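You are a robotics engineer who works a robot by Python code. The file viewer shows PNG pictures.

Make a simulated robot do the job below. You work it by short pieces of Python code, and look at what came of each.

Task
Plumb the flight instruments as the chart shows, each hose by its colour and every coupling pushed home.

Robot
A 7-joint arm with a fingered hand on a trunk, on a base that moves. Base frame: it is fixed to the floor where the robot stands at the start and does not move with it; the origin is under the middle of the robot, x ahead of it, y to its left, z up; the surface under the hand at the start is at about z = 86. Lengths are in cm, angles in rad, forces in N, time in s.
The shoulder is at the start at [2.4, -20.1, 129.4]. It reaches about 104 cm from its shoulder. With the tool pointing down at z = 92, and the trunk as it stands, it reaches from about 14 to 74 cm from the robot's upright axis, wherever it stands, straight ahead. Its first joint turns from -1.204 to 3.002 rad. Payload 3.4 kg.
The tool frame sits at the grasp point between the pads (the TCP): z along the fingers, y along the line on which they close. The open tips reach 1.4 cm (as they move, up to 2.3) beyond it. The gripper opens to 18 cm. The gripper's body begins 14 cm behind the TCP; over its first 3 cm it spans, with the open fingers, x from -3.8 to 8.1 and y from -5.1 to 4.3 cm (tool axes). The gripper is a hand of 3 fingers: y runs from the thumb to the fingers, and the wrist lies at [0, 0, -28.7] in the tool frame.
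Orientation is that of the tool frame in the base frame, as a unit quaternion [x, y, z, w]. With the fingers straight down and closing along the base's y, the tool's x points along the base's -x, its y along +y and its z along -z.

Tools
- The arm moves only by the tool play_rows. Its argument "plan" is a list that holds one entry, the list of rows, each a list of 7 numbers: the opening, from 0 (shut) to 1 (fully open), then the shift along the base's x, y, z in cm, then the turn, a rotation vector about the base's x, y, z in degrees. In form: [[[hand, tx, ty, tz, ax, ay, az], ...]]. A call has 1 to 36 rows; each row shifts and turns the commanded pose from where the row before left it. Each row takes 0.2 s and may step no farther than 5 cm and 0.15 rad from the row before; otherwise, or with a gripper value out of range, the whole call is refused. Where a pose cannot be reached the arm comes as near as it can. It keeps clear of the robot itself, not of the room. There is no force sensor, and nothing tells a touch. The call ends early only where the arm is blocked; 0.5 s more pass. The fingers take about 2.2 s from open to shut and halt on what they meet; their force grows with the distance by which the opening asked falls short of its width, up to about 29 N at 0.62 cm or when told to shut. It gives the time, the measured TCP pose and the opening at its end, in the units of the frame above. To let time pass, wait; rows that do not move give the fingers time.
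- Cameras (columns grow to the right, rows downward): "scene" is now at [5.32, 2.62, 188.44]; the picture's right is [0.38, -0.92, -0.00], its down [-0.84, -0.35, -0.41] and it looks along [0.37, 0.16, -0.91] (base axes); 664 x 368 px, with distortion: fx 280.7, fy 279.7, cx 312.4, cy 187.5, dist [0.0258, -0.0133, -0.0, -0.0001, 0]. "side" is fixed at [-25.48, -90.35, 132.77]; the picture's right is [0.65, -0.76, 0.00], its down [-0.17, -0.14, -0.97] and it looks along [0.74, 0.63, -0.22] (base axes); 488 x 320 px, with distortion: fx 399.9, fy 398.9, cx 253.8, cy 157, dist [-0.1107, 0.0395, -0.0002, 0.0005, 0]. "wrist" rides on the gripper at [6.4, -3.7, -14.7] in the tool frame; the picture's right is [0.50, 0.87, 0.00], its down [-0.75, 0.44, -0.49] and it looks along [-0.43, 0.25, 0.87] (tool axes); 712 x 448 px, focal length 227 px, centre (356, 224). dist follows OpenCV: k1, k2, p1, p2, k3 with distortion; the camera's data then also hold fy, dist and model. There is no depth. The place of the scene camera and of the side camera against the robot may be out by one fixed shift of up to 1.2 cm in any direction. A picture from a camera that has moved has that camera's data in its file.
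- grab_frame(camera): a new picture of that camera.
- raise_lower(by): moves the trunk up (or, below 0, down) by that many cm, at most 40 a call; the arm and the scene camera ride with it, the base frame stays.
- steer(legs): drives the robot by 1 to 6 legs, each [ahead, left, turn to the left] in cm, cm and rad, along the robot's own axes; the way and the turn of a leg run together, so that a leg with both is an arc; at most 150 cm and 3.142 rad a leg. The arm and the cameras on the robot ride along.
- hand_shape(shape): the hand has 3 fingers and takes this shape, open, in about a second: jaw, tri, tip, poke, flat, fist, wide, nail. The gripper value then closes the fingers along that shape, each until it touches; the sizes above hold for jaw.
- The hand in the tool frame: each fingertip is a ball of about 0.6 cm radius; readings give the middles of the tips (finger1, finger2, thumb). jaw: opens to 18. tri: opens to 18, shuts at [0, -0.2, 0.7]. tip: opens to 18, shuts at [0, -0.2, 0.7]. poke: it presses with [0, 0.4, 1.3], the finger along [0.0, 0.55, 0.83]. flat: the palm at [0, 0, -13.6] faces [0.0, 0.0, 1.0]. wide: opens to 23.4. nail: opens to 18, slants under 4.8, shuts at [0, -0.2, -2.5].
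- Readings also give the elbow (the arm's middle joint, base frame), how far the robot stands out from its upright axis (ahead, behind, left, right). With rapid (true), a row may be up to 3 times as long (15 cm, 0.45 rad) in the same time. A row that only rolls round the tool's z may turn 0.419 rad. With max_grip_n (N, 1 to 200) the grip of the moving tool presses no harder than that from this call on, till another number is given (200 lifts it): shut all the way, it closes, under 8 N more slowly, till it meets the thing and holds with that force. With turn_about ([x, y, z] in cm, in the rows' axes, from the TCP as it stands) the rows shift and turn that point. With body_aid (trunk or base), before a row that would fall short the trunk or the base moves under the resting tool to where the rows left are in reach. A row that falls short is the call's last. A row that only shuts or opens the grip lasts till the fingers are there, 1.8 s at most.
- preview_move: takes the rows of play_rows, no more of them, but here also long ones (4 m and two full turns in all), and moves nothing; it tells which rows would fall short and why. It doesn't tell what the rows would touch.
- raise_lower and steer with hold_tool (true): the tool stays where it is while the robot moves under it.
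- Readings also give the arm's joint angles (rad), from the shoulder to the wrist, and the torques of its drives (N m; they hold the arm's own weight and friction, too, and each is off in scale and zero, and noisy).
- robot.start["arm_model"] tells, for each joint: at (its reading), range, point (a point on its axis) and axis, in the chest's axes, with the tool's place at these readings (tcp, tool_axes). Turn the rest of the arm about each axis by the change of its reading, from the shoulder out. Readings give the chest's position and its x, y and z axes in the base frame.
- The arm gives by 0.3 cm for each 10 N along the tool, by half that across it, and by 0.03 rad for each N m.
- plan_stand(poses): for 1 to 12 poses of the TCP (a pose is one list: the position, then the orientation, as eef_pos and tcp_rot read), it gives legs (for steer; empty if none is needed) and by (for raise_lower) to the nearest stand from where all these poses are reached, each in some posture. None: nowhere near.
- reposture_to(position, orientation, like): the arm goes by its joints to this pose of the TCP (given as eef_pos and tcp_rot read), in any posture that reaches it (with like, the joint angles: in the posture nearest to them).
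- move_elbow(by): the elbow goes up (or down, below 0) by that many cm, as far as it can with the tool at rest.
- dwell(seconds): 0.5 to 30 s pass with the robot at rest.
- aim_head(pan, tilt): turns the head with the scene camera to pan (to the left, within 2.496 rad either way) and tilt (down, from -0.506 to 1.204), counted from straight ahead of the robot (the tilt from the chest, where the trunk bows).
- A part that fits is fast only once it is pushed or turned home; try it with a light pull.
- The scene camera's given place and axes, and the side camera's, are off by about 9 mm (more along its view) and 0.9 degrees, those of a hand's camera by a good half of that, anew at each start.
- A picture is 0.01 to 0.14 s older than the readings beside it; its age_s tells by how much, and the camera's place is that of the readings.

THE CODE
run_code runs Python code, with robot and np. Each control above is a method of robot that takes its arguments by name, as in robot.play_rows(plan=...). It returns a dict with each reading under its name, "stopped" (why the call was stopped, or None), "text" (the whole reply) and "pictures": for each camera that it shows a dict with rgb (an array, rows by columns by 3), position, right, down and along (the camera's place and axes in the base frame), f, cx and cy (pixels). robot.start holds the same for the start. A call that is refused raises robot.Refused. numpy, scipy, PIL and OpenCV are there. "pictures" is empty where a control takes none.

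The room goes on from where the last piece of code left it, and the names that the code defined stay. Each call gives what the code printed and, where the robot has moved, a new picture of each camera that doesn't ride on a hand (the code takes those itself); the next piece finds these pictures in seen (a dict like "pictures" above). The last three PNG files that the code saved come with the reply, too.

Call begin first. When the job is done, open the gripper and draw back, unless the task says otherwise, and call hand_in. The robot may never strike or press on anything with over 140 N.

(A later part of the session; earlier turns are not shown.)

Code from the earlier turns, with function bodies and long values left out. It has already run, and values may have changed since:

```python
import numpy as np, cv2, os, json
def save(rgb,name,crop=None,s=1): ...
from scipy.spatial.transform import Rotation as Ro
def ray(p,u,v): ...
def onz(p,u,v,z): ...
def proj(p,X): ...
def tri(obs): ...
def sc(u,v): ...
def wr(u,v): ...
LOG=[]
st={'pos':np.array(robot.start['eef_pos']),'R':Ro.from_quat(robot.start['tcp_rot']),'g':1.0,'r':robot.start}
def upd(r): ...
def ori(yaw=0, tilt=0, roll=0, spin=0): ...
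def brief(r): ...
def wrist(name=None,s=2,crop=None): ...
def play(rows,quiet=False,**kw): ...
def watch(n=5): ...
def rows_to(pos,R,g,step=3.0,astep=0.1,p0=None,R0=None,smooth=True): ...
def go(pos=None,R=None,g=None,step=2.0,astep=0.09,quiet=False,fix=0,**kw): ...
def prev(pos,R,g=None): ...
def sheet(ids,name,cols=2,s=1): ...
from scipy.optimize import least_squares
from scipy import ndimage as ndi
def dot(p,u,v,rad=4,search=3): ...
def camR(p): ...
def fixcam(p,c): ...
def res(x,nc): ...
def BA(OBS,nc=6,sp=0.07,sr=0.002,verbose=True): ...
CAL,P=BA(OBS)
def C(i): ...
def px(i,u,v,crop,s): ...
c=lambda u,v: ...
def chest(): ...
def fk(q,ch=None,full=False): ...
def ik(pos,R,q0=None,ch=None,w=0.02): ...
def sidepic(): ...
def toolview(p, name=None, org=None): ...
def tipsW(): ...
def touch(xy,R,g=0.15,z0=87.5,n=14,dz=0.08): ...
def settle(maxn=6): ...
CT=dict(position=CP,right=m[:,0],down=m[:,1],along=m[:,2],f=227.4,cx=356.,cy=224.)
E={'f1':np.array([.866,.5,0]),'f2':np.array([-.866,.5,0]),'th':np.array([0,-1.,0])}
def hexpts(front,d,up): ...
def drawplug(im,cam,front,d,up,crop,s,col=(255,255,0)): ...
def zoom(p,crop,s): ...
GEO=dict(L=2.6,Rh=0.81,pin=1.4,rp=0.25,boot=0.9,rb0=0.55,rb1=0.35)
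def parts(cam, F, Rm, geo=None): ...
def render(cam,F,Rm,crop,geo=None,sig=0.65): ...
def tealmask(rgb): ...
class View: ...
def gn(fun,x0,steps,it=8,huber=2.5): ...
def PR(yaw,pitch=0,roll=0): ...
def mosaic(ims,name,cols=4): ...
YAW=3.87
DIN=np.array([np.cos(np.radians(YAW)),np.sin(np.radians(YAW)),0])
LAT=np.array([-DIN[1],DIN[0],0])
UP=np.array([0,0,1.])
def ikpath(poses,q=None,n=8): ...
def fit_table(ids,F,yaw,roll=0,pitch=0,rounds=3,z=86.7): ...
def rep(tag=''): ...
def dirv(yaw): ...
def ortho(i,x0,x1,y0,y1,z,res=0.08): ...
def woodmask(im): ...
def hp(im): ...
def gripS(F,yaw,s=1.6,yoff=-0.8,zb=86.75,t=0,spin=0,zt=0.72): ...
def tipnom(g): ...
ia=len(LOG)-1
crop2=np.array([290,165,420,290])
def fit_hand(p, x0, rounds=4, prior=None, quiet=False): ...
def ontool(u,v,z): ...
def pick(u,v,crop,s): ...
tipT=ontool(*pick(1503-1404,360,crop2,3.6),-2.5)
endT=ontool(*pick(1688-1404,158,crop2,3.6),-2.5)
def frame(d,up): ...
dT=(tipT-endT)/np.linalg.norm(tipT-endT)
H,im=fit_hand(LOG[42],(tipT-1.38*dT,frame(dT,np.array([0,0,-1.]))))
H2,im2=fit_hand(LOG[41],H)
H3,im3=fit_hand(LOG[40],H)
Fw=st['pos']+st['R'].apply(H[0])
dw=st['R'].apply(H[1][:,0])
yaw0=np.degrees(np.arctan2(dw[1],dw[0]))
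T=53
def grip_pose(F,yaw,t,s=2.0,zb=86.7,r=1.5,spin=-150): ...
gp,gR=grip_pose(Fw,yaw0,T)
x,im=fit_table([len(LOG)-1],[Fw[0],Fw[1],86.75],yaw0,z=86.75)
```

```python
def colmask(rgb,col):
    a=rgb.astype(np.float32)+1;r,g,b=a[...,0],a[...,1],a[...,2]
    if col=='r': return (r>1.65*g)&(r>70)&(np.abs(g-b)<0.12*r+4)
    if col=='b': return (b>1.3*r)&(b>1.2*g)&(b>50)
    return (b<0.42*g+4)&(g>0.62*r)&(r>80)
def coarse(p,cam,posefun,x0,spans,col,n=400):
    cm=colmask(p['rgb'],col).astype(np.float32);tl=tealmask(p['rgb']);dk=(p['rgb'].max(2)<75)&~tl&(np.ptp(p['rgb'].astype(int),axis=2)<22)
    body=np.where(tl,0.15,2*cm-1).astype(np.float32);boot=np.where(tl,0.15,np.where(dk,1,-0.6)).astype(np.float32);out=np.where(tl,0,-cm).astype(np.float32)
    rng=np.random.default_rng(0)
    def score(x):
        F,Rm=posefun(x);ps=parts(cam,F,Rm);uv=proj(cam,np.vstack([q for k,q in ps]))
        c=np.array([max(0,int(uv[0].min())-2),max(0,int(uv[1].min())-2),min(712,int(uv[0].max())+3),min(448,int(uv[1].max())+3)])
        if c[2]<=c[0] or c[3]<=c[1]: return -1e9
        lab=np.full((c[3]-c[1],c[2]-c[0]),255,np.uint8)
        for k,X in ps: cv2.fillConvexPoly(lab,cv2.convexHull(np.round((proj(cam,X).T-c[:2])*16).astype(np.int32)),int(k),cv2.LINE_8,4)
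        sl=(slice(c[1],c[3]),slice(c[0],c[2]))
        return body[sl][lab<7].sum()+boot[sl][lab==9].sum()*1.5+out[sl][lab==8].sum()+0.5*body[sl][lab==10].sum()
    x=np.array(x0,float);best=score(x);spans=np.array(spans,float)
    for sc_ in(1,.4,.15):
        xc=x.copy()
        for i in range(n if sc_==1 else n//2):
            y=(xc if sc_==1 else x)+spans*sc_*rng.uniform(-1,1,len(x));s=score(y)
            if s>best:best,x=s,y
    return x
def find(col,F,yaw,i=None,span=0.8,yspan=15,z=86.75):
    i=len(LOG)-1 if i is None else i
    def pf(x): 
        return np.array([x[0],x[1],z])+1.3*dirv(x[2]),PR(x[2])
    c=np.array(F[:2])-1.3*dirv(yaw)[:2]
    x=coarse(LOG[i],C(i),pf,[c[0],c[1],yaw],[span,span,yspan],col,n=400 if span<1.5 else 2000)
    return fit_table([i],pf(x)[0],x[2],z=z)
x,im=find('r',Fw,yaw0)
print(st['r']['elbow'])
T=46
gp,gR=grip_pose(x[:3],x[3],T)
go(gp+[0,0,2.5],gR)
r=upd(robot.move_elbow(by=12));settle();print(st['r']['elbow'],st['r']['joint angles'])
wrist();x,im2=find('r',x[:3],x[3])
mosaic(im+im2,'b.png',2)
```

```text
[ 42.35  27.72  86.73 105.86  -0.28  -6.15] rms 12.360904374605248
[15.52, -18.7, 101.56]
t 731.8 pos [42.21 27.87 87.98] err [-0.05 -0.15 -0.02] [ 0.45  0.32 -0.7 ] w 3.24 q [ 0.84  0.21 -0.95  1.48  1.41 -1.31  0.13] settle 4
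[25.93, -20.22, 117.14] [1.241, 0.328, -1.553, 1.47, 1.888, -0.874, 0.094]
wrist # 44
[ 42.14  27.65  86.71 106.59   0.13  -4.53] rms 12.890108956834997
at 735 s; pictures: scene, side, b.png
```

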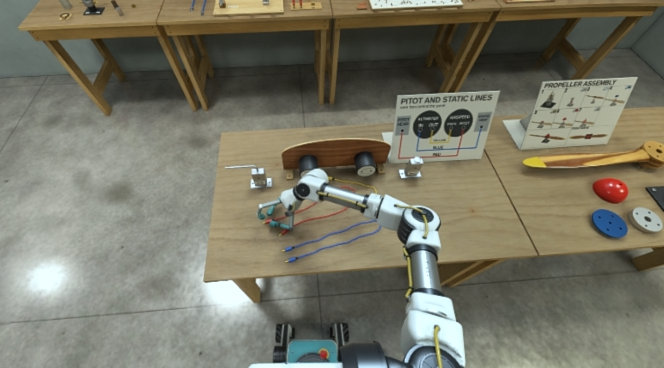

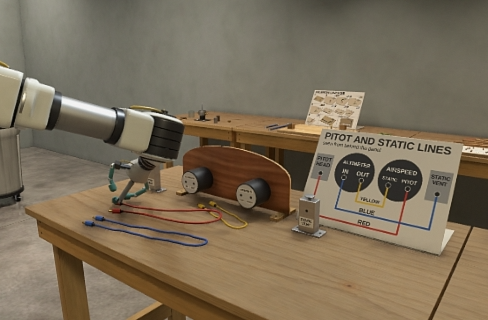

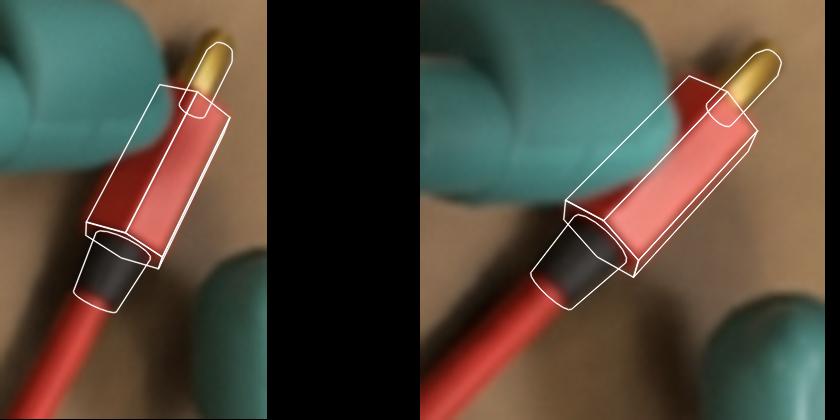

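```python
gp,gR=grip_pose([42.22,27.68,86.75],106.3,T,s=2.0,zb=86.6,r=1.45)
go(gp+[0,0,0.9],gR,step=0.8,fix=1);rep('pre')
dz=gp[2]-st['pos'][2]
play([[0.18,0,0,dz*0.3,0,0,0]]*2+[[0.13,0,0,dz*0.2,0,0,0]]*2,quiet=True,max_grip_n=5);settle();rep('0.13');wrist();ia=len(LOG)-1
play([[0.0,0,0,0,0,0,0]]*2,quiet=True);robot.dwell(seconds=2);settle();rep('0');wrist()
play([[0.0,0,0,0.5,0,0,0]],quiet=True);settle();rep('lift');wrist()
play([[0.0,0,0,0.8,0,0,0]]*2,quiet=True);settle();rep('lift');wrist()
save(np.hstack([zoom(LOG[i],crop2,3.6) for i in range(ia,len(LOG))]),'a.png')
```

```text
t 745.8 pos [42.17 27.89 86.12] err [ 0.03 -0.08 -0.16] [-0.03 -0.44 -0.35] w 3.25 q [ 1.22  0.31 -1.55  1.44  1.88 -0.88  0.06] settle 6
pre w 3.25 tips [ 1.96  1.14 -2.37 -1.88  1.11 -2.37 -0.05 -2.18 -2.49] z [89.4  87.01 87.03] pos [42.17 27.89 86.12] tq [21.8  -1.96  8.92  2.55 -0.24 -0.33  0.12]
0.13 w 2.3 tips [ 1.58  0.93 -2.51 -1.46  0.87 -2.43 -0.03 -1.79 -2.43] z [88.95 87.02 86.89] pos [42.18 27.98 85.88] tq [17.57  0.56  4.66 -0.66 -0.87 -1.02  0.33]
wrist # 45
0 w 0.83 tips [ 0.33  0.26 -2.71 -0.89  0.85 -2.58  0.05 -0.99 -2.63] z [88.07 87.44 87.38] pos [42.42 27.9  85.88] tq [18.31 -1.74  6.07  1.99 -0.29 -0.88  0.1 ]
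wrist # 46
lift w 0.84 tips [ 0.43  0.3  -2.52 -0.99  0.79 -2.6   0.03 -1.01 -2.51] z [88.08 87.43 87.34] pos [42.26 28.08 85.95] tq [22.19 -2.44  8.95  2.66 -0.23 -0.16  0.06]
wrist # 47
lift w 0.74 tips [ 0.38  0.17 -2.64 -0.98  0.76 -2.49  0.03 -1.01 -2.51] z [89.66 88.92 88.93] pos [42.15 27.96 87.53] tq [23.94 -1.93 11.26  3.37 -0.26  0.26 -0.02]
wrist # 48
at 764 s; pictures: scene, side, a.png
```

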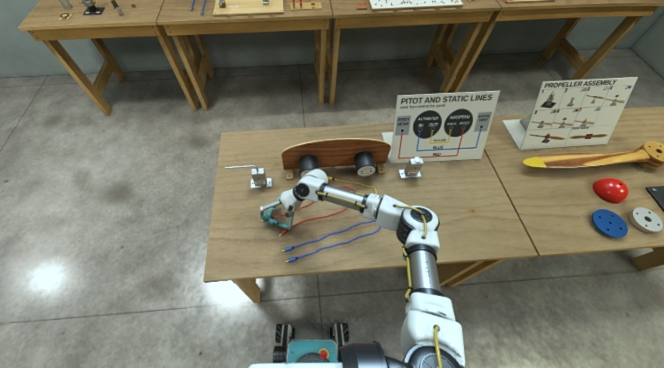

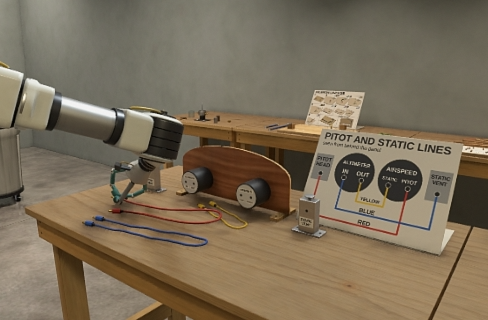

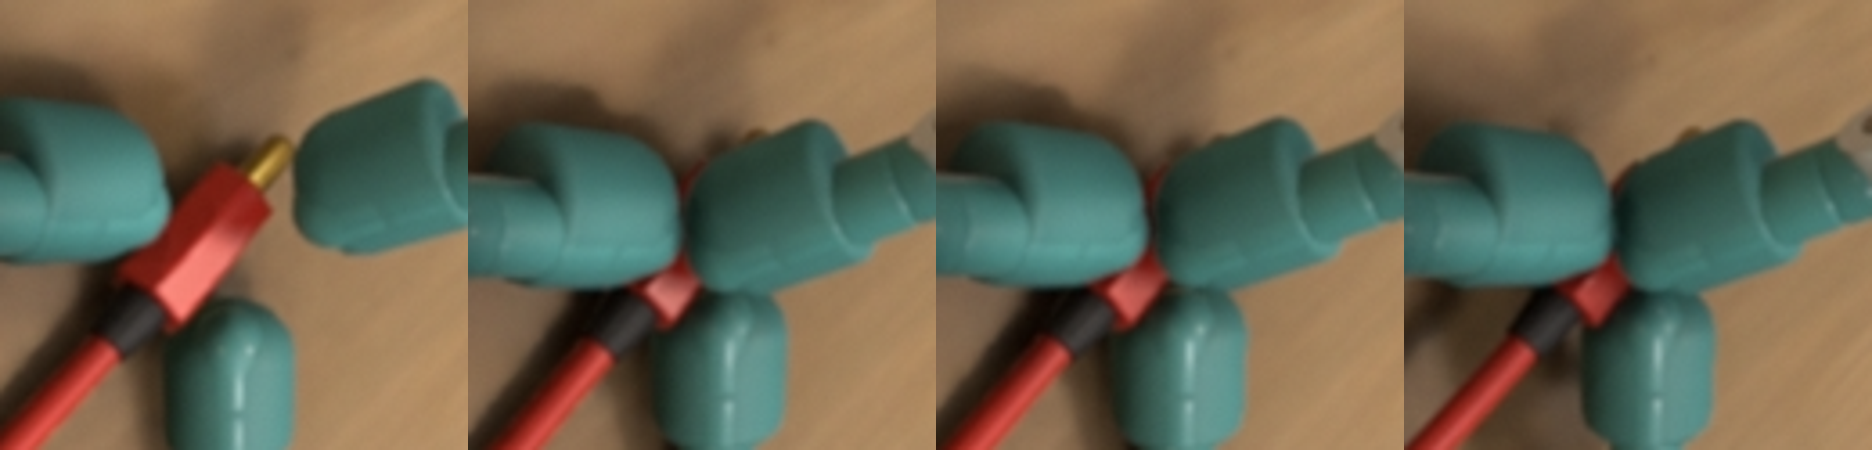

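```python
go(st['pos']+[0,0,5],step=1.2);rep();wrist();i1=len(LOG)-1
F0=LOG[46]['R'].inv().apply(np.array([42.22,27.68,86.75])-LOG[46]['tcp']);R0=LOG[46]['R'].inv().as_matrix()@PR(106.3)
ims=[]
Hh=(F0,R0)
for i in(45,46,48,i1):
    Hh,im=fit_hand(LOG[i],Hh);ims.append(im)
print('tips in plug frame',(np.array(st['r']['fingertips'])-Hh[0])@Hh[1])
mosaic(ims,'a.png',4)
save(LOG[i1]['rgb'],'b.png',(290,170,420,290),8)
```

```text
t 767.9 pos [42.19 27.91 92.45] err [ 0.04 -0.05 -0.08] [-0.04 -0.1  -0.04] w 0.73 q [ 1.32  0.35 -1.55  1.53  1.92 -0.9   0.15] settle 2
 w 0.73 tips [ 0.38  0.17 -2.64 -0.97  0.9  -2.62  0.03 -1.01 -2.51] z [94.58 93.99 93.85] pos [42.19 27.91 92.45] tq [23.28 -2.41 10.89  2.04 -0.31  0.37 -0.09]
wrist # 49
F [-0.07  0.2  -0.38] d [0.64 0.33 0.7 ] up [ 0.64  0.27 -0.71] tip [0.8  0.65 0.58] rms 21.5
F [ 0.11 -0.69 -0.31] d [0.5  0.14 0.85] up [ 0.09  0.97 -0.22] tip [ 0.81 -0.49  0.87] rms 8.1
F [-1.37  0.67  2.91] d [0.41 0.29 0.87] up [ 0.35  0.83 -0.44] tip [-0.81  1.07  4.1 ] rms 5.8
F [-1.32  1.2   3.7 ] d [0.69 0.31 0.65] up [ 0.4   0.59 -0.71] tip [-0.36  1.63  4.59] rms 5.8
tips in plug frame [[-3.28  3.56  4.55]
 [-3.97  2.2   4.42]
 [-3.8   4.2   3.62]]
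at 768 s; pictures: scene, side, a.png, b.png
```

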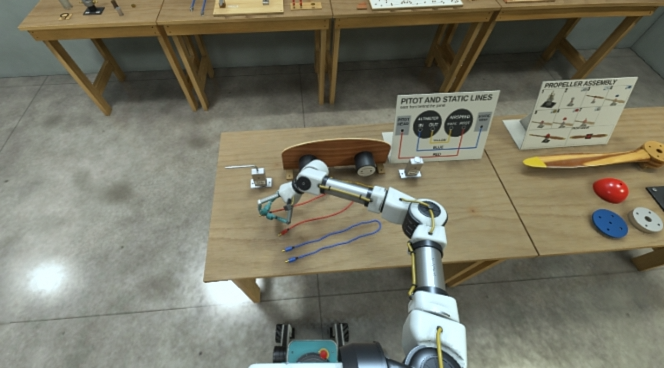

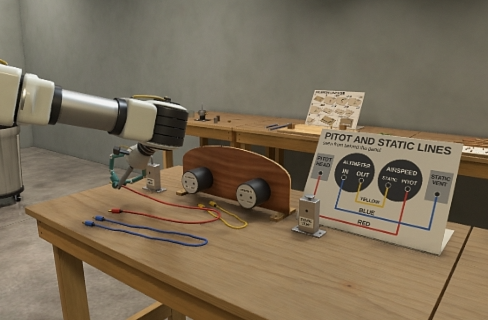

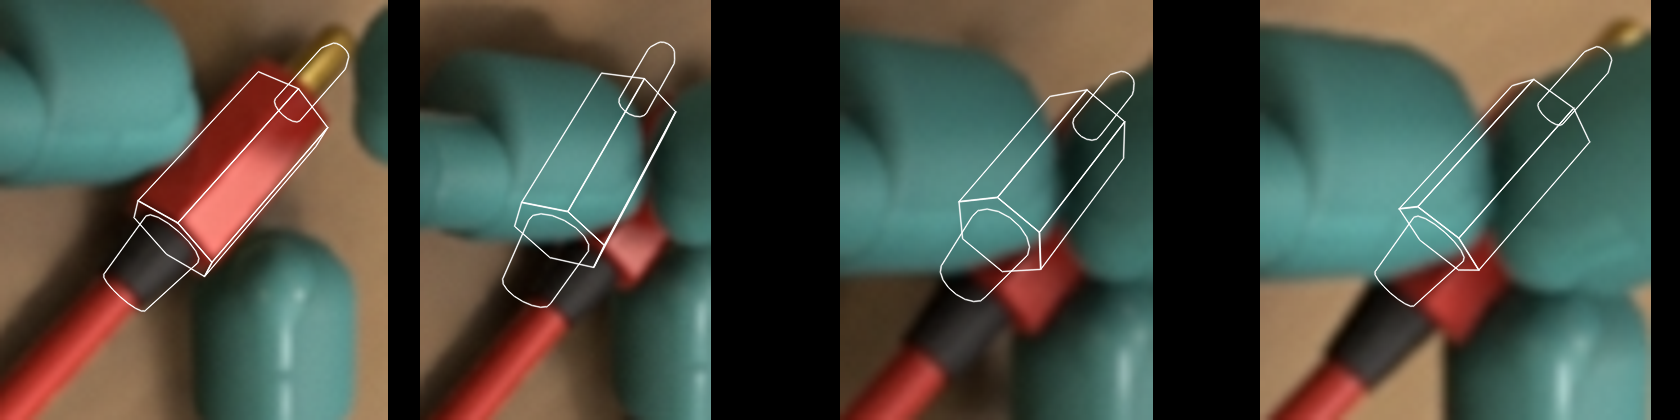

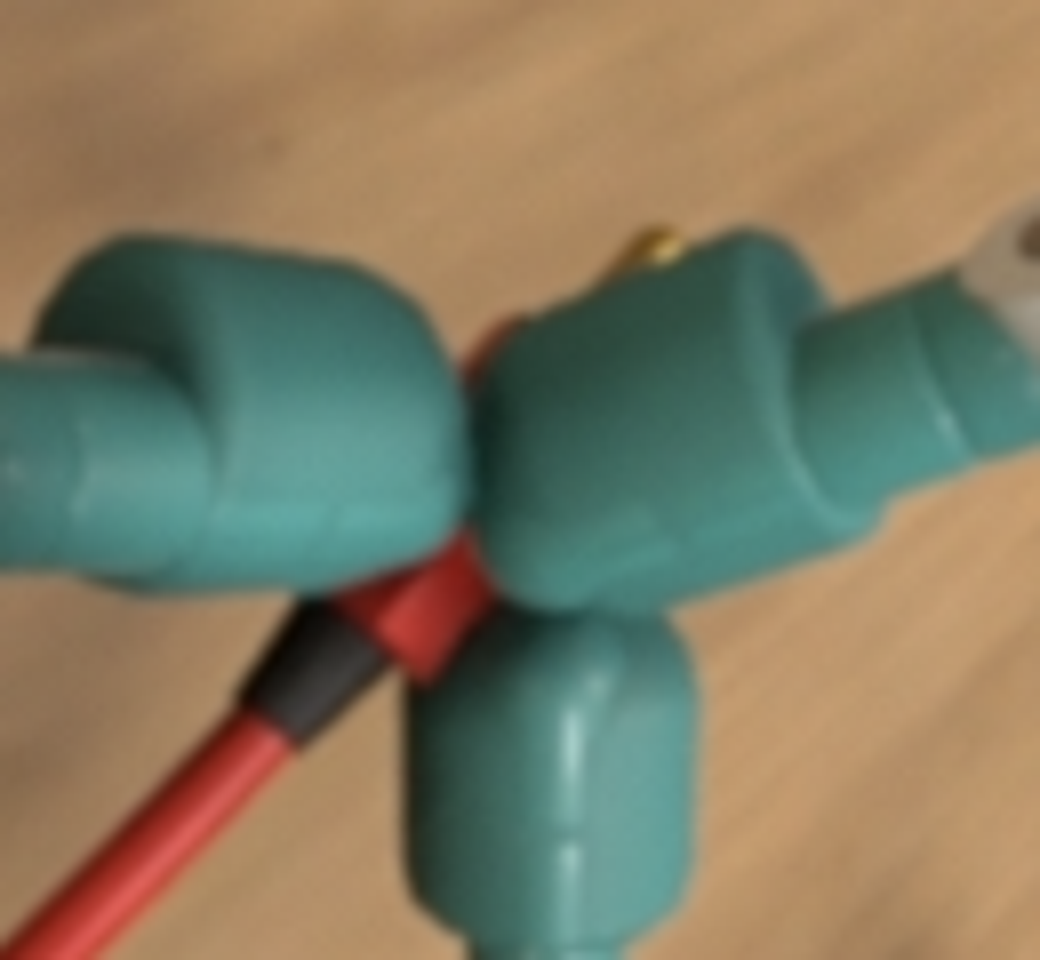

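```python
def ball_mid():
    t=np.array(st['r']['fingertips']);return (t[1]+t[2])/2,t
def solve_pts(tip_px,end_px,verbose=True):
    o,a=ray(CT,*tip_px);_,b=ray(CT,*end_px)
    m,t=ball_mid();lat=(t[1]-t[2])/np.linalg.norm(t[1]-t[2])
    def f(x):
        A=o+a*x[0];B=o+b*x[1];d=(A-B)/np.linalg.norm(A-B);c=B+d*((m-B)@d)
        return [(np.linalg.norm(A-B)-4.94)/0.04,((c-m)@lat)/0.06,(d@lat)/0.12]
    s=least_squares(f,[15,13]);A=o+a*s.x[0];B=o+b*s.x[1];d=(A-B)/np.linalg.norm(A-B)
    Rm=frame(d,E['f1']);F=A-1.38*d
    if verbose: print('tip',A,'d',d,'res',s.fun,'depths',s.x,'angle to tool z',np.degrees(np.arccos(d[2])));print('tips in plug frame',(t-F)@Rm)
    return F,Rm
Hh=solve_pts(pick(672,234,(290,170),8),pick(268,728,(290,170),8))
def pose_for(Hh,tipw,yaw=None,pitch=0,roll=0):
    Rw=PR(YAW if yaw is None else yaw,pitch,roll);R=Ro.from_matrix(Rw@Hh[1].T)
    return np.array(tipw)-R.apply(Hh[0]+1.38*Hh[1][:,0]),R
pp,RR=pose_for(Hh,P['PH']-6*DIN);print(pp,(RR*ori(YAW,46,0,-150).inv()).as_rotvec(degrees=True))
prev(pp,RR)
```

```text
tip [ 1.75  0.41 -0.19] d [0.86 0.23 0.46] res [ 0.72 -1.   -1.83] depths [14.53 14.23] angle to tool z 62.85224997926866
tips in plug frame [[-0.97  0.68  1.39]
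 [-1.96 -0.49  1.47]
 [-1.49  1.38  0.51]]
[51.75 29.83 92.25] [-22.14  13.47 -16.79]
would fall short: row 9 (row 9: joint 2 at its end (1 is at the shoulder); short by 0.2 cm and 0.052 rad; the last pose is in reach with the trunk moved by -10.0 cm; with body_aid the robot looks for a place from which the rows are in reach)
fingertips at the last pose, as now bent (base frame): [[50.8, 31.0, 94.5], [50.0, 29.8, 94.6], [50.2, 31.6, 93.6]]
at 768 s; pictures: scene, side
```

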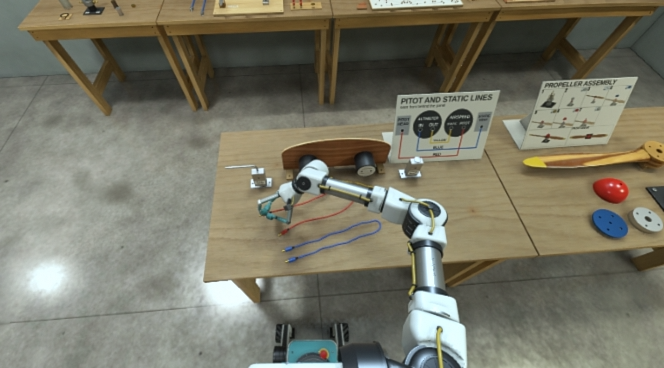

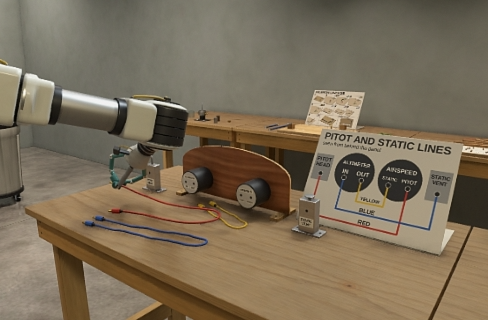

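```python
R1=ori(100,46,0,-150)
go([47,30,92.4],R1,step=1.2)
go([47,30,86.3],R1,step=1.0);rep('down')
m,t=ball_mid();Fw=st['pos']+st['R'].apply(m)+2*dirv(100)
play([[0.18,0,0,0,0,0,0]]*2,quiet=True)
go([47,30,97],R1,g=0.18)
go([46,24,98],ori(100,0,0,-69),g=0.18,astep=0.12)
r=upd(robot.steer(legs=[[10,0,0]]));print(r['robot x, y, heading'],r['stopped'])
robot.dwell(seconds=6);print(settle());print(st['r']['text'])
```

```text
t 770.9 pos [47.02 30.11 92.4 ] err [0.02 0.11 0.  ] [ 0.05 -0.14 -0.07] w 0.73 q [ 1.31  0.27 -1.53  1.39  1.89 -0.88  0.19] settle 1
t 778.3 pos [47.09 29.9  86.41] err [ 0.09 -0.1   0.11] [ 0.   -0.24 -0.11] w 0.01 q [ 1.22  0.23 -1.54  1.28  1.88 -0.85  0.09] settle 6
down w 0.01 tips [ 0.29  0.17 -2.55 -0.56  0.42 -2.47  0.01 -0.58 -2.51] z [88.42 87.93 87.95] pos [47.09 29.9  86.41] tq [23.45 -1.67  8.86  2.38 -0.55  0.07  0.04]
t 784.5 pos [47.03 29.8  97.04] err [ 0.03 -0.2   0.04] [-0.24  0.3   0.18] w 3.25 q [ 1.38  0.28 -1.52  1.43  1.93 -0.92  0.24] settle 3
t 793.0 pos [46.06 24.15 98.03] err [0.06 0.15 0.03] [0.11 0.03 0.1 ] w 3.25 q [ 1.63  0.02 -1.7   1.4   1.63 -1.45 -0.74] settle 4
[-1.92, 9.5, -0.005] None
1
t: 801.8
eef_pos: [56.07, 24.03, 97.91]
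tcp_rot: [-0.268, 0.963, 0.001, 0.0]
grip_width: 3.25
shape: nail
fingertips: [[1.93, 1.14, -2.45], [-2.0, 1.2, -2.49], [-0.07, -2.22, -2.54]]
joint angles: [1.627, 0.021, -1.7, 1.403, 1.632, -1.45, -0.742]
joint torques: [24.28, -0.61, 10.66, -0.76, -0.8, -0.06, -0.09]
elbow: [39.05, -8.43, 131.21]
trunk travel left (down, up): [-40.4, 13.9]
robot x, y, heading: [-1.93, 9.49, -0.005]
stands out: [63.5, 28.6, 26.0, 26.5]
chest position: [-1.03, 9.05, 129.73]
chest axes: [[0.9998, -0.0029, -0.0173], [0.0029, 1.0, 0.0014], [0.0173, -0.0014, 0.9998]]
head pan, tilt: [0.0, 1.0]
at 802 s; pictures: scene, side
```

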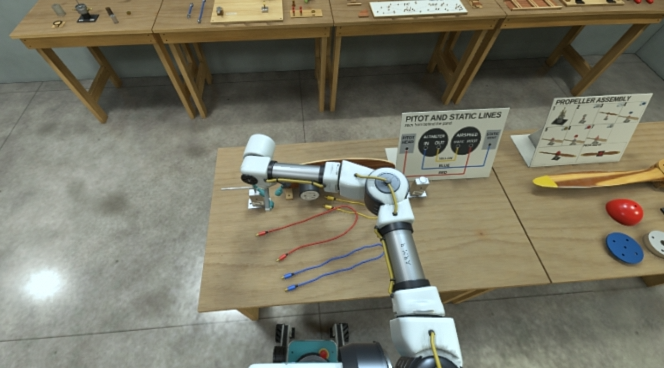

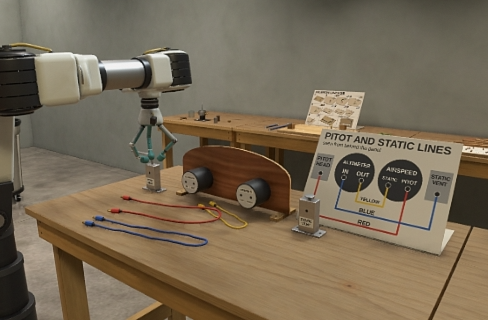

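```python
S=seen['scene'];q=onz(S,262,233,86.8);print(q)
go([q[0],q[1],98],ori(100,0,0,-69),g=0.18)
go([q[0],q[1],87.5],ori(108,0,0,-69),g=0.18)
wrist('a.png')
x,im=find('r',Fw,105,span=3,yspan=25);mosaic(im,'b.png',1)
```

```text
[49.89 28.97 86.8 ]
t 807.1 pos [49.87 29.02 98.14] err [-0.02  0.05  0.14] [0.11 0.03 0.1 ] w 3.25 q [ 1.62 -0.04 -1.69  1.51  1.61 -1.46 -0.56] settle 4
t 811.1 pos [49.8  29.01 87.45] err [-0.09  0.04 -0.05] [-0.15  0.07 -0.1 ] w 3.25 q [ 1.49 -0.07 -1.82  1.44  1.5  -1.32 -0.71] settle 2
wrist # 50
[ 46.9   29.9   86.75 107.52   0.07   7.38] rms 5.638909455289526
at 811 s; pictures: scene, side, a.png, b.png
```

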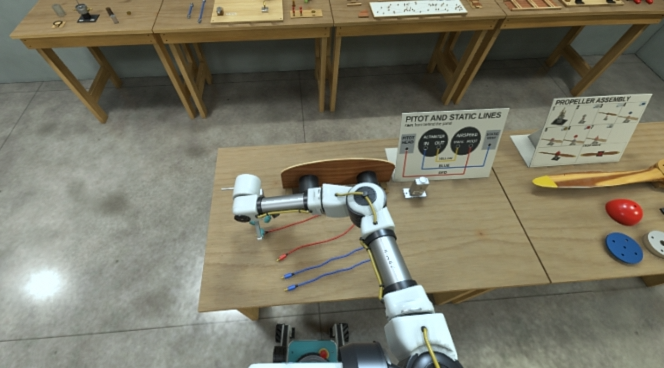

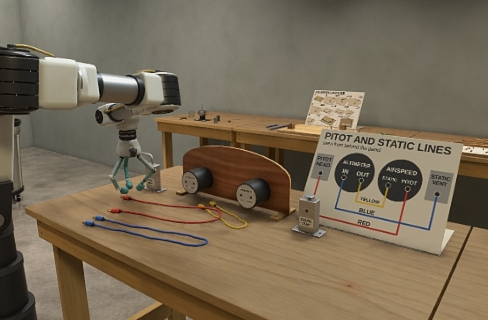

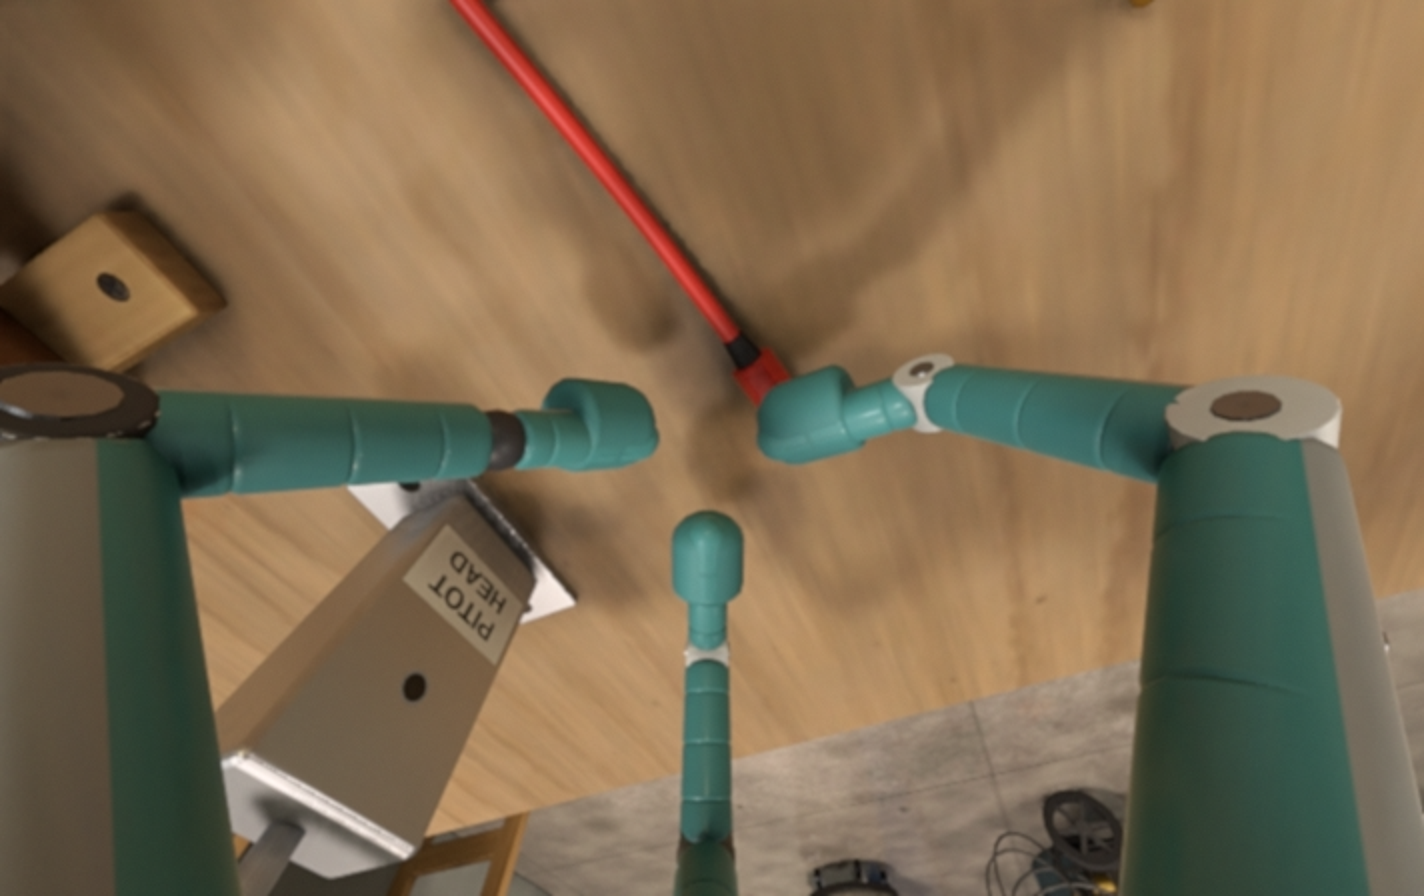

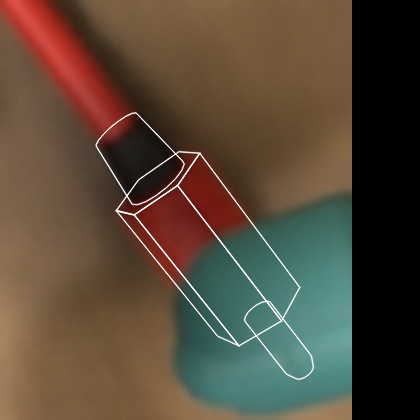

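```python
O=(P['AI']+P['AO']+P['AP']+P['AS'])/4;O[2]=0
def toP(X): X=np.asarray(X)-O;return np.stack([X@DIN,X@LAT,X[...,2]],-1)
def frP(u,v,z): return O+u*DIN+v*LAT+z*UP
def onu(c,u,v,depth=0):
    o,d=ray(c,u,v);return toP(o+d*(depth-(o-O)@DIN)/(d@DIN))
for k in P: print(k,toP(P[k]))
h=lambda u,v:(u/2-.25,v/2-.25)
print('socket now',proj(C(50),P['PH']),dot(LOG[50],207,343,rad=7))
print('post corners',[onu(C(50),*h(*q)) for q in[(245,755),(415,848),(470,490),(533,580)]])
print('post corners',[onu(C(43),*h(*q)) for q in[(1103,657),(1088,780),(888,612),(862,700)]], 'rear',onz(C(43),*h(1100,806),97),toP(onz(C(43),*h(1100,806),97)))
print('tube',toP(tri([(C(6),*h(950,645)),(C(14),405,373),(C(19),*h(925,797))])[0]),toP(tri([(C(14),487,401),(C(19),*h(1001,680)),(C(3),*h(1029,643)),(C(1),*h(1010,638))])[0]))
print('can rim',[onu(C(6),*h(*q)) for q in[(680,318),(755,392),(680,466),(607,392)]])
print('panel corner',toP(tri([(C(6),*h(828,409)),(C(13),1014-712,1043-896),(C(14),316,298)])[0]))
for dep in(6.5,):
    print('panel top',[onu(C(7),*h(*q),dep) for q in[(557,277),(478,420),(500,490),(600,580),(700,635),(830,677),(930,688),(1000,662)]])
print('SV post',[onu(C(7),*h(*q)) for q in[(200,215),(305,277),(305,75),(410,130)]])
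```

```text
AI [ 0.   13.92 93.07]
AO [ 0.   10.12 93.06]
AP [ -0.   -13.92  93.04]
AS [ -0.   -10.11  93.04]
FL [ 4.06 20.51 87.26]
FR [  4.05 -20.52  87.25]
PH [ 0.02 33.05 93.07]
SV [  0.02 -33.07  93.01]
socket now [205.87 343.77] (np.float64(206.8050167311391), np.float64(343.2164225358513), np.float64(0.7489619356176741))
post corners [array([-0.  , 30.64, 95.93]), array([-0.  , 35.38, 95.86]), array([-0.  , 30.73, 86.41]), array([-0.  , 35.2 , 87.05])]
post corners [array([-0.  , 35.28, 96.28]), array([-0.  , 30.44, 96.01]), array([-0.  , 35.28, 87.14]), array([ 0.  , 30.33, 87.29])] rear [54.03 25.68 97.  ] [-5.5 28.2 97. ]
tube [ 1.3  33.49 99.45] [  0.43  43.61 100.48]
can rim [array([-0.  , 10.21, 89.55]), array([-0.  , 15.57, 91.24]), array([-0.  , 13.55, 96.66]), array([-0.  ,  8.59, 94.87])]
panel corner [ 7.39 22.87 87.47]
panel top [array([  6.5 , -22.53,  87.85]), array([  6.5 , -22.47,  98.76]), array([  6.5 , -19.27, 102.2 ]), array([  6.5 , -11.01, 104.92]), array([  6.5 ,  -3.13, 105.73]), array([  6.5 ,   7.33, 104.98]), array([  6.5 ,  15.72, 102.87]), array([ 6.5 , 21.17, 98.81])]
SV post [array([  0.  , -35.43,  95.64]), array([ -0.  , -30.55,  96.09]), array([ -0.  , -35.35,  87.13]), array([ -0.  , -30.3 ,  86.93])]
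at 811 s; pictures: none, as the robot has not moved
```

```python
def sdf(X):
    Q=toP(X);u,v,z=Q.T;out={}
    def box(c,hs):
        d=np.abs(Q-c)-hs;return np.linalg.norm(np.maximum(d,0),axis=1)+np.minimum(d.max(1),0)
    def seg(a,b,r):
        a=np.array(a,float);b=np.array(b,float);t=np.clip((Q-a)@(b-a)/((b-a)@(b-a)),0,1);return np.linalg.norm(Q-a-t[:,None]*(b-a),axis=1)-r
    out['table']=z-86.1
    for n,s in(('PH',33.05),('SV',-33.05)):
        out[n]=np.minimum(box([1.7,s,91],[1.7,2.4,5.0]),box([1.7,s,86.3],[2.6,4.6,0.3]))
    out['tube']=np.minimum(seg([1.7,33.05,96],[1.7,33.05,100.3],.4),seg([1.7,33.05,100.3],[1.2,43.8,100.5],.6))
    out['knob']=box([1.7,-33.05,96.6],[1.6,1.6,0.8])
    for n,s in(('alt',12),('air',-12)):
        d=np.c_[np.hypot(v-s,z-93.05)-4.1,np.abs(u-3.7)-3.7];out[n]=np.linalg.norm(np.maximum(d,0),axis=1)+np.minimum(d.max(1),0)
    out['panel']=box([7.6,0,96],[0.5,22.9,10])
    out['feet']=np.minimum(box([7.5,20.5,86.6],[5,1.4,.65]),box([7.5,-20.5,86.6],[5,1.4,.65]))
    out['chart']=box([20,-48,100],[10,24,14])
    return out
def handpts(g=None,shape=None,r=None):
    shape=shape or st['r']['shape'];r=r or (18*(st['g'] if g is None else g)+1.2)/2;pts=[];z=np.array([0,0,1.])
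    for k,e in E.items():
        if shape=='nail': ch=[r*e-2.5*z,(r+2.95)*e-5.35*z,(8.3+.45*(r-1.5))*e-8.8*z,3*e-13.8*z]
        else: ch=[r*e+.72*z,(r+2.0)*e-2.9*z,(6.1+.45*(r-1.5))*e-7.6*z,3*e-13.8*z]
        for j,rad in enumerate((0.62,0.7,0.85)):
            for t in np.linspace(0,1,9): pts.append((k+str(j),ch[j]+(ch[j+1]-ch[j])*t,rad))
    pts+=[('palm',np.array([0,0,-17.]),5.0),('neck',np.array([0,0,-22.]),4.5),('wrist',np.array([0,0,-28.7]),8.0),('cam',np.array([6.9,-4,-15.5]),2.7)]
    return pts
def clear(pos,R,show=True,skip=(),**kw):
    hp_=handpts(**kw);X=np.asarray(pos)+R.apply(np.array([p[1] for p in hp_]));rad=np.array([p[2] for p in hp_]);res=[]
    for n,d in sdf(X).items():
        if n in skip: continue
        d=d-rad;j=d.argmin();res.append((round(float(d[j]),2),n,hp_[j][0]))
    res.sort()
    if show: print('clear',res[:4])
    return res[0]
def pathclear(pos,R,n=12,**kw):
    rv=(R*st['R'].inv()).as_rotvec();return min(clear(st['pos']+(np.asarray(pos)-st['pos'])*t,Ro.from_rotvec(rv*t)*st['R'],show=False,**kw) for t in np.linspace(0,1,n))
def sgo(pos,R=None,g=None,margin=0.6,skip=('table',),**kw):
    R=st['R'] if R is None else R;c=pathclear(pos,R,g=g,skip=skip)
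    if c[0]<margin: raise RuntimeError(f'too close {c}')
    r=go(pos,R,g=g,**kw)
    if st['bad']: raise RuntimeError('move fell short')
    return r
def gripN(F,yaw,side,s0=2.35,zb=86.62,alpha=40):
    spin=(alpha-30) if side>0 else -(alpha+30)
    R=ori(yaw,0,0,spin);m=np.array(F,float)-s0*dirv(yaw)+side*0.25*dirv(yaw+90);m[2]=zb+0
    return m-R.apply([0,0,-2.48]),R
clear(st['pos'],st['R'])
gp,gR=gripN(x[:3],x[3],-1)
sgo(gp+[0,0,2.2],gR,g=0.18)
wrist();x,im=find('r',x[:3],x[3]);mosaic(im,'b.png',1)
gp,gR=gripN(x[:3],x[3],-1);clear(gp,gR)
```

```text
clear [(3.22, 'table', 'f20'), (6.3, 'PH', 'f22'), (6.38, 'tube', 'palm'), (9.29, 'alt', 'th2')]
t 814.9 pos [47.86 27.62 86.29] err [ 0.01 -0.11 -0.05] [0.11 0.04 0.03] w 3.25 q [ 1.47 -0.03 -1.84  1.54  1.46 -1.31 -0.63] settle 3
wrist # 51
[ 46.99  30.    86.75 106.42   0.23  -0.87] rms 12.428062583068106
clear [(-0.08, 'table', 'f10'), (7.22, 'PH', 'f22'), (7.81, 'tube', 'palm'), (9.22, 'alt', 'th2')]
at 815 s; pictures: scene, side, b.png
```

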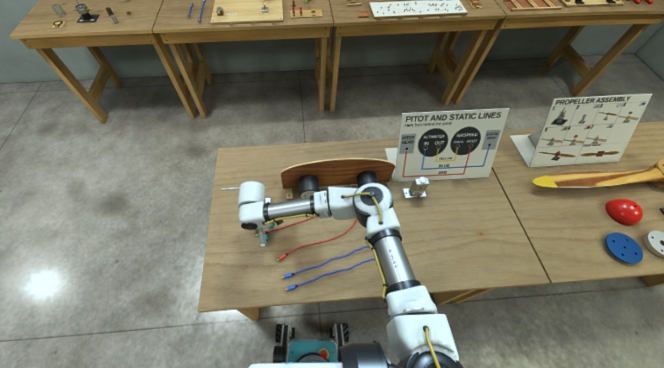

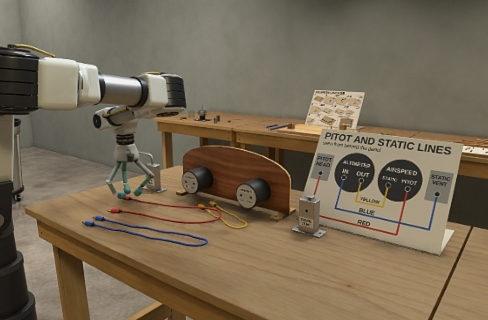

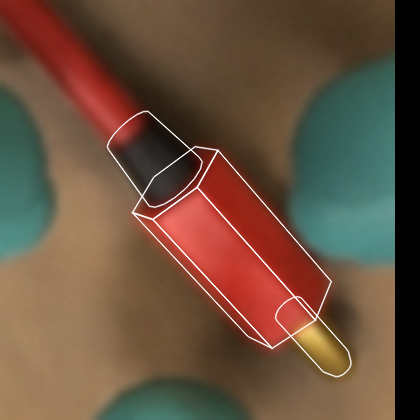

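```python
def pickN(x,side,col,**kw):
    gp,gR=gripN(x[:3],x[3],side,**kw)
    sgo(gp+[0,0,0.9],gR,step=0.8,fix=1,quiet=True);sgo(gp,gR,step=0.4,quiet=True);rep('down');wrist();ia=len(LOG)-1
    play([[0.0,0,0,0,0,0,0]]*2,quiet=True,max_grip_n=5);robot.dwell(seconds=2);settle();rep('shut');wrist()
    play([[0.0,0,0,0.5,0,0,0]]+[[0.0,0,0,0.8,0,0,0]]*3,quiet=True);settle();rep('lift');wrist()
    save(np.hstack([zoom(LOG[i],crop2,3.6) for i in range(ia,len(LOG))]),'a.png')
    p=LOG[ia];return p['R'].inv().apply(x[:3]-p['tcp']),p['R'].inv().as_matrix()@PR(x[3])
def inhand(H0,col,i=None,zprior=-2.45,zw=0.1,span=0.5,yspan=15):
    i=len(LOG)-1 if i is None else i;F,Rm=H0
    c0=F-1.3*Rm[:,0]
    def pf(x):
        R2=Ro.from_euler('z',x[2],degrees=True).as_matrix()@Rm
        return c0+[x[0],x[1],0]+1.3*R2[:,0],R2
    x=coarse(LOG[i],CT,pf,[0,0,0],[span,span,yspan],col)
    pr=lambda F,Rm:np.tile([((F-1.6*Rm[:,0])[2]-zprior)/zw],12)
    Hn,im=fit_hand(LOG[i],pf(x),prior=pr)
    print('tips in plug frame',((np.array(st['r']['fingertips'])-Hn[0])@Hn[1]).ravel())
    return Hn,im
H0=pickN(x,-1,'r');print(H0[0])
Hh,im=inhand(H0,'r');mosaic([im],'b.png',1)
```

```text
down w 3.38 tips [ 1.93  1.14 -2.45 -2.    1.2  -2.49 -0.03 -2.25 -2.5 ] z [86.82 86.85 86.84] pos [47.78 27.84 84.36] tq [20.71 -1.57  9.82 -0.17 -0.76 -0.19  0.05]
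wrist # 52
shut w 1.56 tips [ 1.36  0.74 -2.5  -1.24  0.48 -2.62  0.02 -1.33 -2.6 ] z [86.83 86.94 86.91] pos [47.81 27.82 84.32] tq [21.71 -2.7   9.93  1.11 -0.71 -0.06  0.02]
wrist # 53
lift w 1.54 tips [ 1.3   0.7  -2.4  -1.24  0.48 -2.62  0.05 -1.22 -2.62] z [89.39 89.6  89.59] pos [47.86 27.8  86.98] tq [22.47 -1.94 10.03  0.73 -0.75 -0.08  0.  ]
wrist # 54
[-0.63  2.23 -2.38]
F [-0.7   2.2  -2.51] d [-0.42  0.91  0.02] up [ 0.07  0.06 -1.  ] tip [-1.28  3.45 -2.47] rms 12.5
tips in plug frame [-2.2   1.19 -0.05 -1.33 -1.22 -0.03 -3.42 -0.76 -0.04]
at 835 s; pictures: scene, side, a.png, b.png
```

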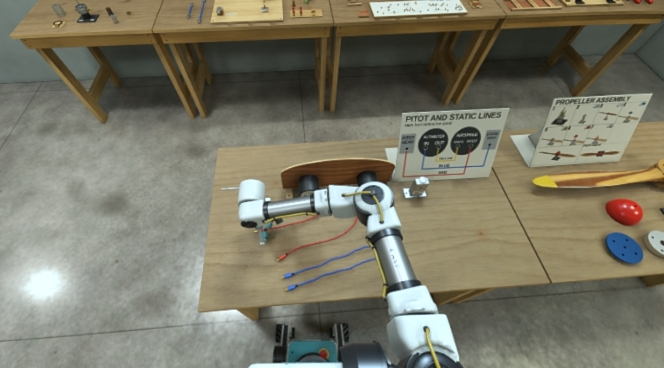

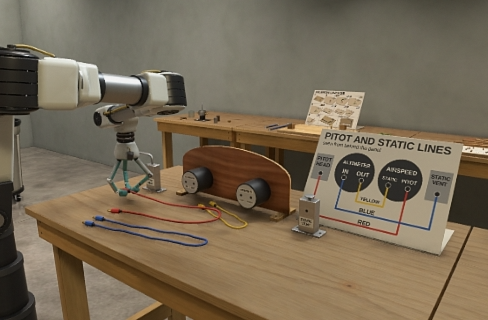

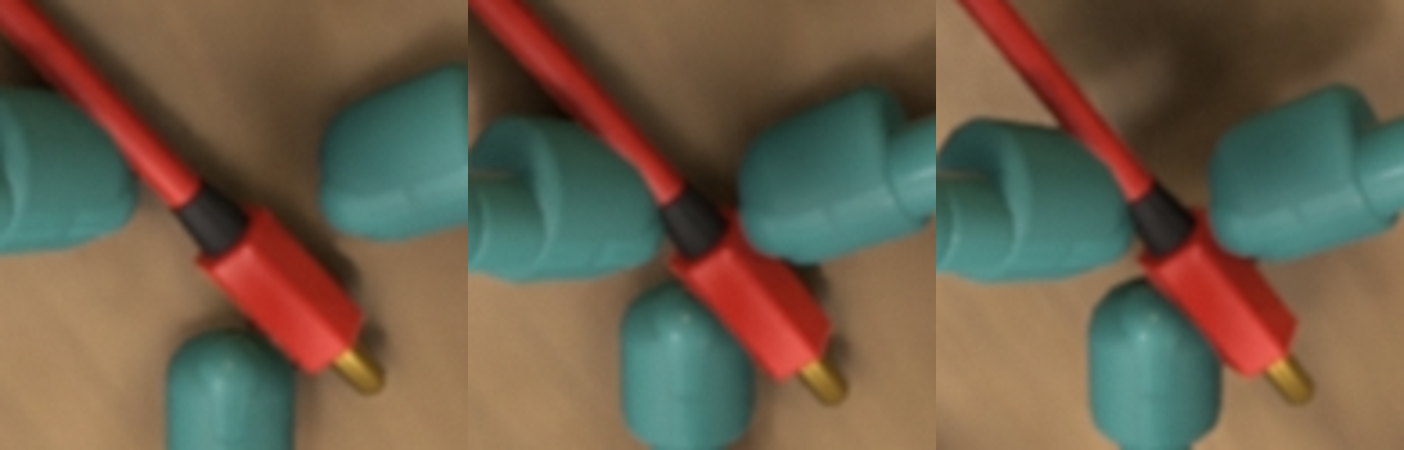

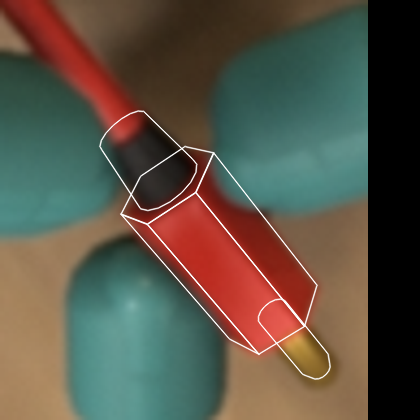

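```python
class View2(View):
    def __init__(s,p,cam,F,Rm,geo=None,extra=None):
        s.cam=cam;X=np.vstack([x for k,x in parts(cam,F,Rm,geo)]);uv=proj(cam,X)
        H,W=p['rgb'].shape[:2]
        s.crop=np.array([max(0,int(uv[0].min())-9),max(0,int(uv[1].min())-9),min(W,int(uv[0].max())+10),min(H,int(uv[1].max())+10)]);c=s.crop
        s.p=p;rgb=p['rgb'][c[1]:c[3],c[0]:c[2]];s.I=rgb.astype(np.float32)
        M=render(s.cam,F,Rm,s.crop,geo);cov=M.sum(2)>0.5;tl=tealmask(rgb)
        occ=tl&ndi.binary_erosion(cov,iterations=2)
        occ=ndi.binary_dilation(ndi.binary_dilation(occ,iterations=3)&tl,iterations=2)
        big=ndi.binary_dilation(cov,iterations=2);wgt=(~big).astype(np.float32)
        s.bg=(cv2.GaussianBlur(s.I*wgt[...,None],(0,0),1.2)+1e-4*cv2.GaussianBlur(s.I*wgt[...,None],(0,0),6))/(cv2.GaussianBlur(wgt,(0,0),1.2)+1e-4*cv2.GaussianBlur(wgt,(0,0),6)+1e-12)[...,None]
        s.m=ndi.binary_dilation(M[...,:10].sum(2)>0.3,iterations=2)&~occ&~ndi.binary_dilation(M[...,10]>0.3,iterations=1)|((M[...,10]>0.5)&ndi.binary_dilation(M[...,9]>0.5,iterations=2))
View1=View;View=View2
def tipT(H): return H[0]+GEO['pin']*H[1][:,0]
def pose_for(H,tipw,yaw=None,pitch=0,roll=0):
    # hand upright about the plug's axis, then rolled
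    Rt=frame(H[1][:,0],np.array([0,0,-1.]));Rw=PR(YAW if yaw is None else yaw,pitch,roll);R=Ro.from_matrix(Rw@Rt.T)
    return np.array(tipw)-R.apply(tipT(H)),R
for f in(0.6,0.3,0):
    pp,RR=pose_for(Hh,P['PH']+(1.38-f)*DIN,roll=30);clear(pp,RR,r=1.4)
print(ik(pp,RR))
sgo(st['pos']+[0,0,3],step=1.2)
pp,RR=pose_for(Hh,P['PH']-10*DIN,yaw=55,roll=0);sgo(pp,RR,step=1.2,astep=0.06);rep()
pp,RR=pose_for(Hh,P['PH']-5*DIN,roll=30);sgo(pp,RR,step=1.2,astep=0.06);rep()
wrist('a.png');Hh,im=inhand(Hh,'r');mosaic([im],'b.png',1)
```

```text
clear [(-0.17, 'PH', 'f20'), (2.65, 'tube', 'f11'), (3.4, 'panel', 'f22'), (5.78, 'table', 'f20')]
clear [(-0.37, 'PH', 'f20'), (2.35, 'tube', 'f11'), (3.16, 'panel', 'f22'), (5.78, 'table', 'f20')]
clear [(-0.62, 'PH', 'f20'), (2.05, 'tube', 'f11'), (2.94, 'panel', 'f22'), (5.78, 'table', 'f20')]
(array([ 1.35,  0.16, -1.59,  1.43,  1.52, -0.99,  0.73]), np.float64(3.9134594732714325e-05))
t 839.1 pos [47.82 27.73 89.99] err [-0.04 -0.07  0.01] [0. 0. 0.] w 1.54 q [ 1.52 -0.01 -1.79  1.58  1.51 -1.35 -0.61] settle 3
t 845.4 pos [47.41 27.13 90.52] err [0.   0.04 0.01] [-0.18  0.27  0.33] w 1.53 q [ 1.53  0.02 -1.78  1.64  1.49 -1.35  0.23] settle 2
 w 1.53 tips [ 1.3   0.7  -2.4  -1.24  0.48 -2.62  0.05 -1.22 -2.62] z [92.92 93.16 93.12] pos [47.41 27.13 90.52] tq [21.68 -2.2  11.54  0.53 -0.83 -0.13 -0.03]
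t 853.8 pos [50.71 31.36 90.6 ] err [ 0.15  0.03 -0.11] [-0.1   0.04  0.26] w 1.47 q [ 1.32  0.24 -1.61  1.7   1.37 -0.98  0.95] settle 3
 w 1.47 tips [ 1.3   0.7  -2.4  -1.05  0.6  -2.58  0.05 -1.22 -2.62] z [93.42 92.51 92.61] pos [50.71 31.36 90.6 ] tq [21.81 -2.54 10.9   2.13 -0.73  0.27 -0.03]
wrist # 55
F [-0.66  2.33 -2.41] d [-0.38  0.93 -0.  ] up [ 0.08  0.03 -1.  ] tip [-1.18  3.61 -2.41] rms 14.7
tips in plug frame [-2.25  1.19  0.1  -1.45 -1.03  0.1  -3.55 -0.7   0.17]
at 854 s; pictures: scene, side, a.png, b.png
```

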